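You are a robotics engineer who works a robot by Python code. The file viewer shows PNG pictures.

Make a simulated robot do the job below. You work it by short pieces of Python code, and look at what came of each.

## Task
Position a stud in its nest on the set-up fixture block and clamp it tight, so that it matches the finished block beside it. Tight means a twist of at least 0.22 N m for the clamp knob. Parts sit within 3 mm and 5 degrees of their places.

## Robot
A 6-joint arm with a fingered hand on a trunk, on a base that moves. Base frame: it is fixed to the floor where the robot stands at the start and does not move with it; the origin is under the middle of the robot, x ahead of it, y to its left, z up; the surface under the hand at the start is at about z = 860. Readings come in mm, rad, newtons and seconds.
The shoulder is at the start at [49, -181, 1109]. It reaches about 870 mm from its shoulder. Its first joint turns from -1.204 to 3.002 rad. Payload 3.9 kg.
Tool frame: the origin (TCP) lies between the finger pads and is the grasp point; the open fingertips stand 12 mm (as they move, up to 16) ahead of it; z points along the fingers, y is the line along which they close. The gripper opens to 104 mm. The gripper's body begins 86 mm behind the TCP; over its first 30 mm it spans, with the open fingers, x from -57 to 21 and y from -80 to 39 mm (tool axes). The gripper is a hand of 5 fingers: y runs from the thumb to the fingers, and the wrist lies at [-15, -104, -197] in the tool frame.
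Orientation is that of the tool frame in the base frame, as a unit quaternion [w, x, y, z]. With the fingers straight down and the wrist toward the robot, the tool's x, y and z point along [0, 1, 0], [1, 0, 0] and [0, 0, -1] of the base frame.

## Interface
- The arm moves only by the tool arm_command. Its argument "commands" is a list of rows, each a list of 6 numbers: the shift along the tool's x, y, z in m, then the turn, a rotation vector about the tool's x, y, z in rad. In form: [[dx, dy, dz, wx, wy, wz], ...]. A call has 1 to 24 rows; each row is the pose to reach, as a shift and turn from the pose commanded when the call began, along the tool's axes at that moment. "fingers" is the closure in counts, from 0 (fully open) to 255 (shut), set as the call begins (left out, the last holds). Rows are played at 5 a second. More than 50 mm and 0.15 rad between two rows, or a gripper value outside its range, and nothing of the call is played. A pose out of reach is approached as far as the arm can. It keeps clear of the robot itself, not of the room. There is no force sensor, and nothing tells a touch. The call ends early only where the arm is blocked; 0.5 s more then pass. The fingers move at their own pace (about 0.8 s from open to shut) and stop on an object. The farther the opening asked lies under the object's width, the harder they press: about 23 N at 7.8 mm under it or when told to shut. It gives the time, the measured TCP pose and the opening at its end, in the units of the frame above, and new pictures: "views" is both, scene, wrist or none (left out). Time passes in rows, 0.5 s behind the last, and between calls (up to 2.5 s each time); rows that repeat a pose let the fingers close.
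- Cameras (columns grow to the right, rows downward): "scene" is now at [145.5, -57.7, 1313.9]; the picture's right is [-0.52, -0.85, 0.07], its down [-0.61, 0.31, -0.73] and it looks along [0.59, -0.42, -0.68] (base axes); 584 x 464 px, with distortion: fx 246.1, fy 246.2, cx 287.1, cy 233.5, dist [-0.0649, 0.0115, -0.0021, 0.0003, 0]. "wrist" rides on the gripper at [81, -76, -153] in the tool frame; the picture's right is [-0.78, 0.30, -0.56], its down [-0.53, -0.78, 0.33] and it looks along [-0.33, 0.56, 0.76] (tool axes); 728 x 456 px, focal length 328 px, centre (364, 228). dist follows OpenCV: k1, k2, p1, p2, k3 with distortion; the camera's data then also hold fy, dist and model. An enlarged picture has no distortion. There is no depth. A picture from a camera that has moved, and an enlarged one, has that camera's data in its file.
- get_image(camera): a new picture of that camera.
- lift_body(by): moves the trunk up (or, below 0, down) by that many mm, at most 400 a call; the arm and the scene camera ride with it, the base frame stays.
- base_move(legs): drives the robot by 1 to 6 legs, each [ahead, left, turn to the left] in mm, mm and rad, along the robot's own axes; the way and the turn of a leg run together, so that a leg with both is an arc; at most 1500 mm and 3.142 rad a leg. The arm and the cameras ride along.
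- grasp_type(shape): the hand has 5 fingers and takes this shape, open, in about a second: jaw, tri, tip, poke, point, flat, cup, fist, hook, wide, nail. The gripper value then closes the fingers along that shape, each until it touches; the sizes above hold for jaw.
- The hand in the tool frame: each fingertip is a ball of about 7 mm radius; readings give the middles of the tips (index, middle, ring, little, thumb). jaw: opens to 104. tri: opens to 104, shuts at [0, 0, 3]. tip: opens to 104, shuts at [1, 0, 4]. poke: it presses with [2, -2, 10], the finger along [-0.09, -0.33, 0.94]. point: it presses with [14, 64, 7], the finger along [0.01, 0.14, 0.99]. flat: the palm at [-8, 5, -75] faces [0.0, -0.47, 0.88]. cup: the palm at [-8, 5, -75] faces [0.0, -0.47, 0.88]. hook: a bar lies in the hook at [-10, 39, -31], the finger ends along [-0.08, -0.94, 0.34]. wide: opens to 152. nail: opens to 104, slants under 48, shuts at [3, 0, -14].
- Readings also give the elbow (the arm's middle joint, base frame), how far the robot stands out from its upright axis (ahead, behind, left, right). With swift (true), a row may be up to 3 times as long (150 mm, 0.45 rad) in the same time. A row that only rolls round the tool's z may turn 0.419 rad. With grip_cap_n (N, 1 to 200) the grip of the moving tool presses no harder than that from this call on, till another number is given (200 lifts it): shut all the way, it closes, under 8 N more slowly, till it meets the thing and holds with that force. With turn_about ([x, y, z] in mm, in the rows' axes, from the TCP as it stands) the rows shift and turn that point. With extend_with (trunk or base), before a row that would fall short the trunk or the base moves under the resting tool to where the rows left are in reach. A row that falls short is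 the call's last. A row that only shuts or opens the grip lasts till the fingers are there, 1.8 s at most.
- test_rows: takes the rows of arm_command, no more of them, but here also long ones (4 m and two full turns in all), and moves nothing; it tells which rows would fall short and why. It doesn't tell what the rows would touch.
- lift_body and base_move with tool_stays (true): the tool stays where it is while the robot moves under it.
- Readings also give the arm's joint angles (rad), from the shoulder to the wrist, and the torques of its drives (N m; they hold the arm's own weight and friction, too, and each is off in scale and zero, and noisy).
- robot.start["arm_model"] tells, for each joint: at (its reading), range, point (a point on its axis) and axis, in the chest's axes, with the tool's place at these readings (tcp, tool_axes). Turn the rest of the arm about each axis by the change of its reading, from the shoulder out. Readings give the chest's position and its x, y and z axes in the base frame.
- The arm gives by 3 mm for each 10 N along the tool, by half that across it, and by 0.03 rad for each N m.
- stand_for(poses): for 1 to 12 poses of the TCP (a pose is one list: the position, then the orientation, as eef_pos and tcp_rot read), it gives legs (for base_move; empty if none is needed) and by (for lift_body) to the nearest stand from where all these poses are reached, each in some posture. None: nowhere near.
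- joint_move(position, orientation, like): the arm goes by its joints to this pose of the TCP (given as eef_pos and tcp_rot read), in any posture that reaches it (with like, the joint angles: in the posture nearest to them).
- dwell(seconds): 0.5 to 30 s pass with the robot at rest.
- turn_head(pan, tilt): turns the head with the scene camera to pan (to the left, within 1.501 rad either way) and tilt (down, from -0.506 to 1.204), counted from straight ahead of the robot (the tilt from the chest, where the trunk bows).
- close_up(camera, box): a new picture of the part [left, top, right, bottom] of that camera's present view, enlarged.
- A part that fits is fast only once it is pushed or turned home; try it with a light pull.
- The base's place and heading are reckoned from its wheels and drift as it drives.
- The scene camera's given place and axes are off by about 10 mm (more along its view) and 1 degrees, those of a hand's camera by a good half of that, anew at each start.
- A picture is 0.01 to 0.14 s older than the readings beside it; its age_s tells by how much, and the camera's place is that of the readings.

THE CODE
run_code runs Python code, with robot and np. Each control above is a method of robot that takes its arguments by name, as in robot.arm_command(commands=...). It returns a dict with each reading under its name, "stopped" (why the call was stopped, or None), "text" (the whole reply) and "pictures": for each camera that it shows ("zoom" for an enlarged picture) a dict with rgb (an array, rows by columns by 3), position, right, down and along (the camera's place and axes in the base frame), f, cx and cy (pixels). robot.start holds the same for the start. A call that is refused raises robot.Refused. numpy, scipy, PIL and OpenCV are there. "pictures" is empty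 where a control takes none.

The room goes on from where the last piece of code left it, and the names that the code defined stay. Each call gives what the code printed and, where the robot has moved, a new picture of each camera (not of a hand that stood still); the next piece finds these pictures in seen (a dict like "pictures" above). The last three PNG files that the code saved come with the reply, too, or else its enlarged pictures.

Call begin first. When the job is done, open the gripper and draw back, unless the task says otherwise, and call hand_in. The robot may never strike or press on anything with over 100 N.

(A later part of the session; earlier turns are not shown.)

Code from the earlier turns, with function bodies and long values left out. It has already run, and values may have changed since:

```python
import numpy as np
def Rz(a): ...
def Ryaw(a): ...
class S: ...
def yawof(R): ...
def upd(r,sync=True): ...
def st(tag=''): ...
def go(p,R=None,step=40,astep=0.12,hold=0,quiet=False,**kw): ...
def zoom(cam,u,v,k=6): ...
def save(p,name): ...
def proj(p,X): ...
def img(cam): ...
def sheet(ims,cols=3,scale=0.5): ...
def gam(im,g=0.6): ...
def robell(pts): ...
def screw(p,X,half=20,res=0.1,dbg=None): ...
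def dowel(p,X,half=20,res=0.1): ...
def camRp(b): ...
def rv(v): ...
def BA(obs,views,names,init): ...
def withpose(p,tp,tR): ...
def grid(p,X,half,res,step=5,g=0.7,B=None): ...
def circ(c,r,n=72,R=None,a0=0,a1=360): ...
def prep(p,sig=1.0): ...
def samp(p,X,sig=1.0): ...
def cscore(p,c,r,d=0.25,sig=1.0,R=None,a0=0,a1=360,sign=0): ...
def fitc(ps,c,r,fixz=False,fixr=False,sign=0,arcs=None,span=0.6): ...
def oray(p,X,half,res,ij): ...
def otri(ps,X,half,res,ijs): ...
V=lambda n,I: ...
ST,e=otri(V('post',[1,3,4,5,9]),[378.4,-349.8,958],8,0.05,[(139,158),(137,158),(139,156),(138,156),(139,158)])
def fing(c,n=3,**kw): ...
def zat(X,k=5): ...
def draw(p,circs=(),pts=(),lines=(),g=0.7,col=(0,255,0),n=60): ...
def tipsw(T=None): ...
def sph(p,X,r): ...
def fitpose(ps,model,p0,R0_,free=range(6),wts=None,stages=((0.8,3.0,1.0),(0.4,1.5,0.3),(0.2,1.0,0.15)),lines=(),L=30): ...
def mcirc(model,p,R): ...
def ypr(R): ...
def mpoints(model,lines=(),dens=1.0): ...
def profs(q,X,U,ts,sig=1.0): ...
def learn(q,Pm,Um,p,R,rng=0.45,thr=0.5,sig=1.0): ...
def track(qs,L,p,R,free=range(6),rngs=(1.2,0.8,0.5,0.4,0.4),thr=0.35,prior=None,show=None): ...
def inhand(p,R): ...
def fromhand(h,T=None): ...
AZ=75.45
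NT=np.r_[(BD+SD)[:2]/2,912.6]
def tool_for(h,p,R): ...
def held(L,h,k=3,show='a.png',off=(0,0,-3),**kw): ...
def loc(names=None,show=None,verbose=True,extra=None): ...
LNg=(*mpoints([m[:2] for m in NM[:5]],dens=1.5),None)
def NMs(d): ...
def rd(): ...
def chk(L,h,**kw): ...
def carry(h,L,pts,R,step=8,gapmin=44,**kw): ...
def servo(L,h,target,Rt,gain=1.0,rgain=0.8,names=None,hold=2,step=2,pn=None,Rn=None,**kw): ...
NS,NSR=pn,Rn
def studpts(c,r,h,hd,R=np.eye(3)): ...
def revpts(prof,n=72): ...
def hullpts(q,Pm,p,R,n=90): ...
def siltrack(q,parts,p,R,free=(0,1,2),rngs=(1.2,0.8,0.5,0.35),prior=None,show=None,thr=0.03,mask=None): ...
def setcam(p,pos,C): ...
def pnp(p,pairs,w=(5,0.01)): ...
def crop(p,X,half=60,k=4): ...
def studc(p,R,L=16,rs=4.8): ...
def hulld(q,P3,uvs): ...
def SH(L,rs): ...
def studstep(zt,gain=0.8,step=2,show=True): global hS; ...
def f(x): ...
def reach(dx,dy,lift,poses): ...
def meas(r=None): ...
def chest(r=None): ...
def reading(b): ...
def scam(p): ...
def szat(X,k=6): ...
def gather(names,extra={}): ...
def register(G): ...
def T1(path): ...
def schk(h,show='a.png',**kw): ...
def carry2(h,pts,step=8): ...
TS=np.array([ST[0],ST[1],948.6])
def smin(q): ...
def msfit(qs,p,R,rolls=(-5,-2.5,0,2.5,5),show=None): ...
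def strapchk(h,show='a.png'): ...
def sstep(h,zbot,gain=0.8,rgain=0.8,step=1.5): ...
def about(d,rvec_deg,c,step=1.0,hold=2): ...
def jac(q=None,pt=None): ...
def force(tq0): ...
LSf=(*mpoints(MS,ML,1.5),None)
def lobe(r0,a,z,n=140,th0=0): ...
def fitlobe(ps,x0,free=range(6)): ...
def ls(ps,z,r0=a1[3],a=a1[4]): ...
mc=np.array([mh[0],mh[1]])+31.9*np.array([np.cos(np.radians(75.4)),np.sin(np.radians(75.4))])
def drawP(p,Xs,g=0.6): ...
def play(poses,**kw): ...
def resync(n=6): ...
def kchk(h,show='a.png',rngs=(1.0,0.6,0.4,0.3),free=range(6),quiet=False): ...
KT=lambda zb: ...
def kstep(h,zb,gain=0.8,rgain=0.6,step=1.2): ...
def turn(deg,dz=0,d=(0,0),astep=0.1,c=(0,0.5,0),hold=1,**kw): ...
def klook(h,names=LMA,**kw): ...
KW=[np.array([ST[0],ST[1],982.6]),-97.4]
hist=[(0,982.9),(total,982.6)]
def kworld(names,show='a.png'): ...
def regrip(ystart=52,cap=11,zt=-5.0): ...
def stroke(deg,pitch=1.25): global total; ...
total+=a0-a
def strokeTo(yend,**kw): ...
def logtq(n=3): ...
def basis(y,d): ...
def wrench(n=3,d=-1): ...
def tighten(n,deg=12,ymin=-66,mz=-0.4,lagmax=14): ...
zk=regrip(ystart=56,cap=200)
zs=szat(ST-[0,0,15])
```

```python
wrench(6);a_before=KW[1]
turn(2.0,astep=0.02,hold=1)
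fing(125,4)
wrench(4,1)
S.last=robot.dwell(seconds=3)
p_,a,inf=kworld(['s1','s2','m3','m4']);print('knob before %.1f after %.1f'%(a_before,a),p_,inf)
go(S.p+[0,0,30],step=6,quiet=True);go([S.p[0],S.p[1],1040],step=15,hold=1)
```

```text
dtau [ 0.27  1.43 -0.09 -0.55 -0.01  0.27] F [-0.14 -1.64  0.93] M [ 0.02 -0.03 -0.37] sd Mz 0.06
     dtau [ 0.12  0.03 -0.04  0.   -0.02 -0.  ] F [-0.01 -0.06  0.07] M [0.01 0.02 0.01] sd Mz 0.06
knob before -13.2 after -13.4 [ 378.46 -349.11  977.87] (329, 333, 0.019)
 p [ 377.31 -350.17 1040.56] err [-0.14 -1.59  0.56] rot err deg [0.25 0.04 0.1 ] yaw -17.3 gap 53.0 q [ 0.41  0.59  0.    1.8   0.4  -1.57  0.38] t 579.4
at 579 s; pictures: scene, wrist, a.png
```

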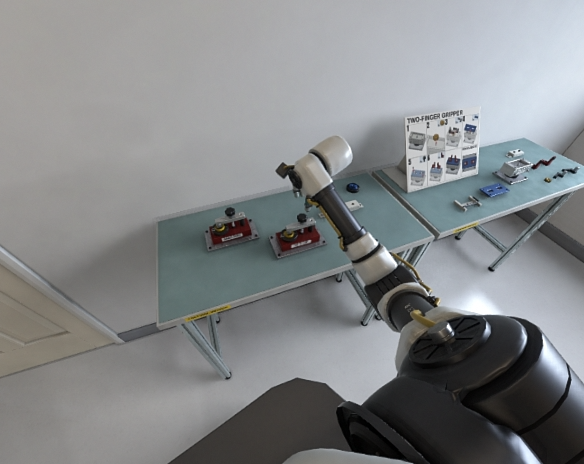

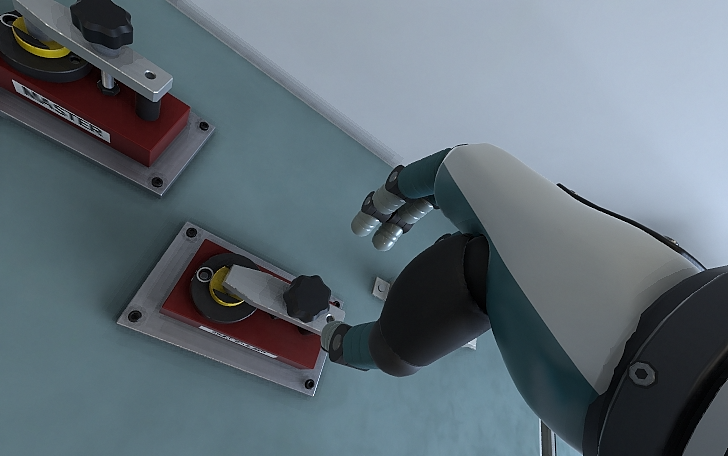

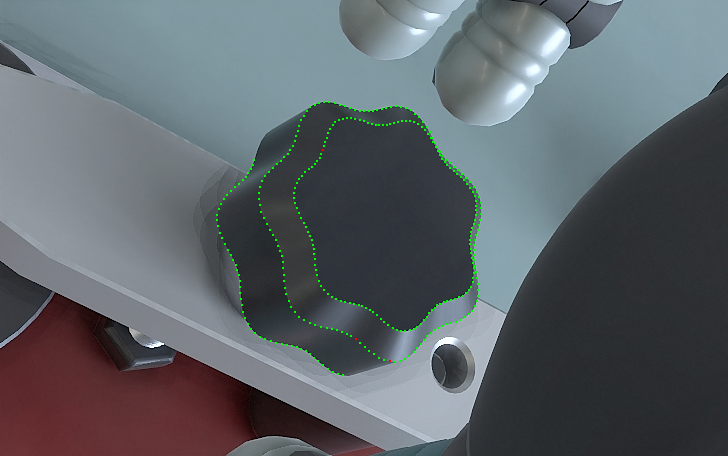

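```python
fing(0,2)
path=[([395,-345,1045],Ryaw(10))]
print(T1(path));go(*path[0],hold=2);loc(['s1','s2','s3','m1','m3','m4'])
qa_=zat(TS+Rz(AZ)@[12,0,-15],2.0);mcen=np.array([mc[0],mc[1],948.6]);qb_=zat(mcen+Rz(AZ)@[12,0,-15],2.0)
pn,Rn,inf=track(zat(NS,4),LNg,NS,NSR,free=[0,1,5],rngs=(0.8,0.5,0.3));print('nest',pn-NT,ypr(Rn)-[AZ,0,0],inf)
p_,R_,inf=track([qa_],LSf,TS,Rz(AZ+0.5),free=[0,1,5],thr=0.15,rngs=(1,0.6,0.4,0.3));print('strap',p_-TS,ypr(R_)-[AZ,0,0],inf)
save(sheet([gam(qb_['rgb']),gam(qa_['rgb'])],2,1),'a.png')
path=[([370,-360,1110],Ryaw(10))]
t=T1(path);print(t)
if 'every row' in t: go(*path[0],hold=1)
r=upd(robot.base_move(legs=[[-100,0,0]]))
sc=img('scene');c_=scam(sc)
u,v=proj(c_,[460,-260,910])[0];save(gam(zoom('scene',u,v,4)['rgb']),'b.png')
u,v=proj(c_,[450,-640,890])[0];save(gam(zoom('scene',u,v,3.5)['rgb']),'c.png')
```

```text
every row is in reach
 p [ 397.21 -346.3  1046.66] err [ 2.21 -1.3   1.66] rot err deg [-0.07 -0.09 -0.09] yaw 9.9 gap 103.0 q [ 0.5   0.68  0.    1.68  0.77 -1.5  -0.08] t 582.0
loc [ 396.01 -345.15 1046.72] -cmd [ 1.01 -0.15  1.72] rot-cmd [-0.12 -0.12  0.05] -read [-0.86  0.98  0.03] {'s1': 0.01, 's2': 0.01, 's3': 0.01, 'm1': 0.04, 'm3': 0.02, 'm4': 0.04}
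nest [ 0.38 -0.24  0.13] [0.79 0.13 0.01] (111, 239, 0.022)
strap [-0.59  0.41  0.  ] [0.62 0.   0.  ] (436, 497, 0.028)
every row is in reach
 p [ 372.39 -361.47 1111.76] err [ 2.39 -1.47  1.76] rot err deg [-0.24 -0.1  -0.09] yaw 9.9 gap 103.0 q [ 0.53  0.84  0.    1.78  0.93 -1.58  0.01] t 583.1
at 585 s; pictures: scene, wrist, a.png, b.png, c.png
```

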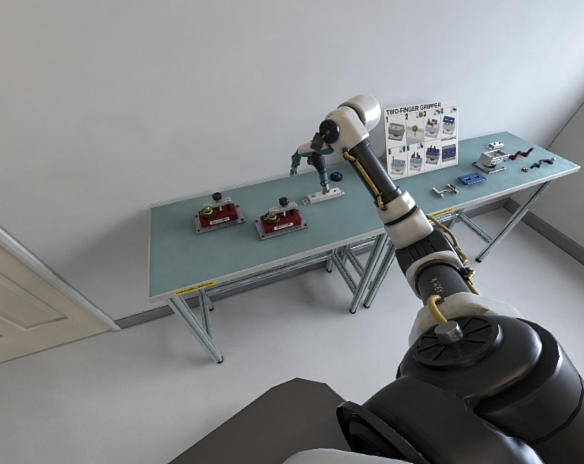

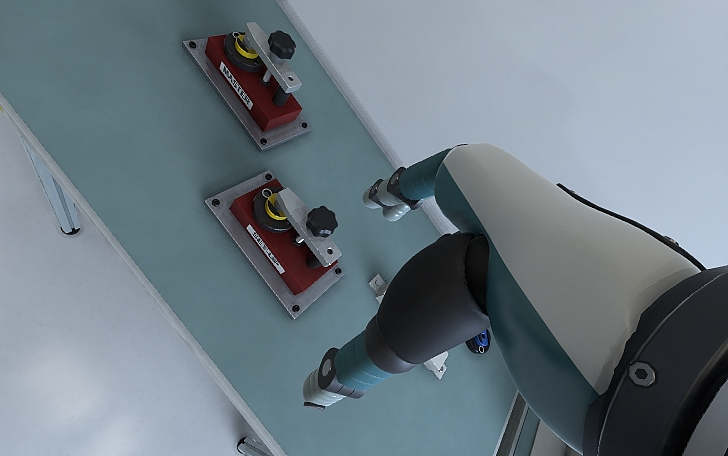

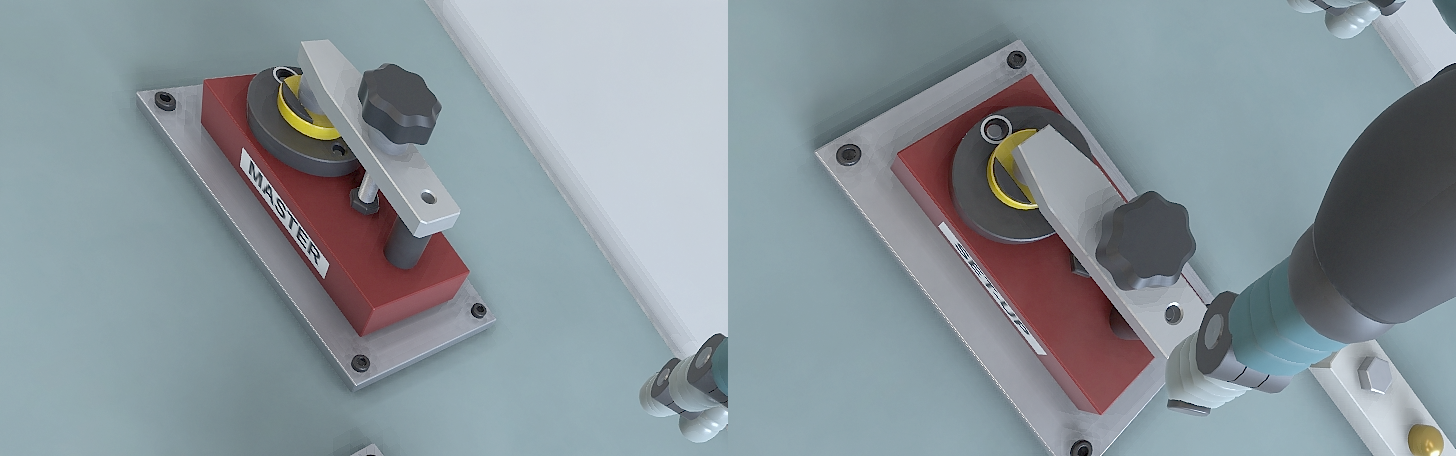

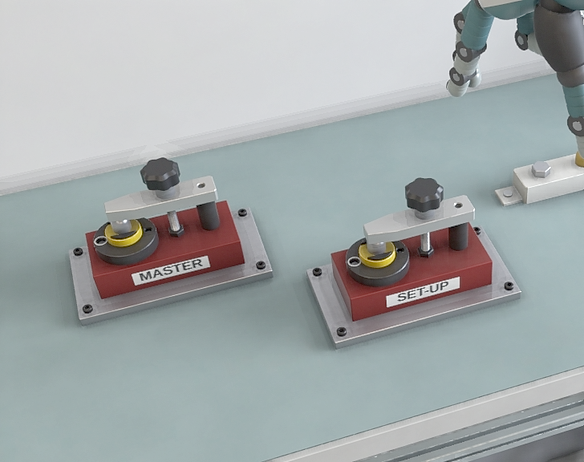

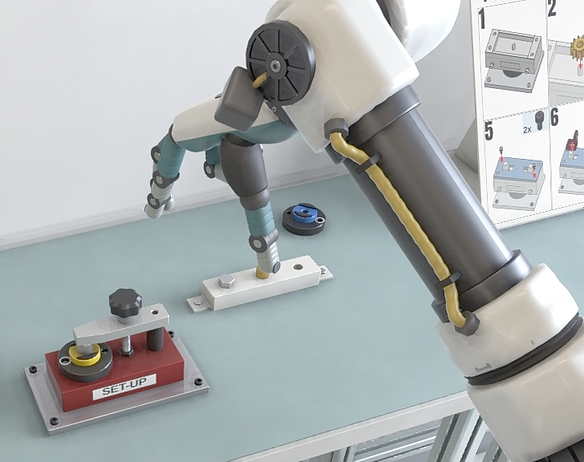

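Request:
hand_in()

```text
Handed in.
```

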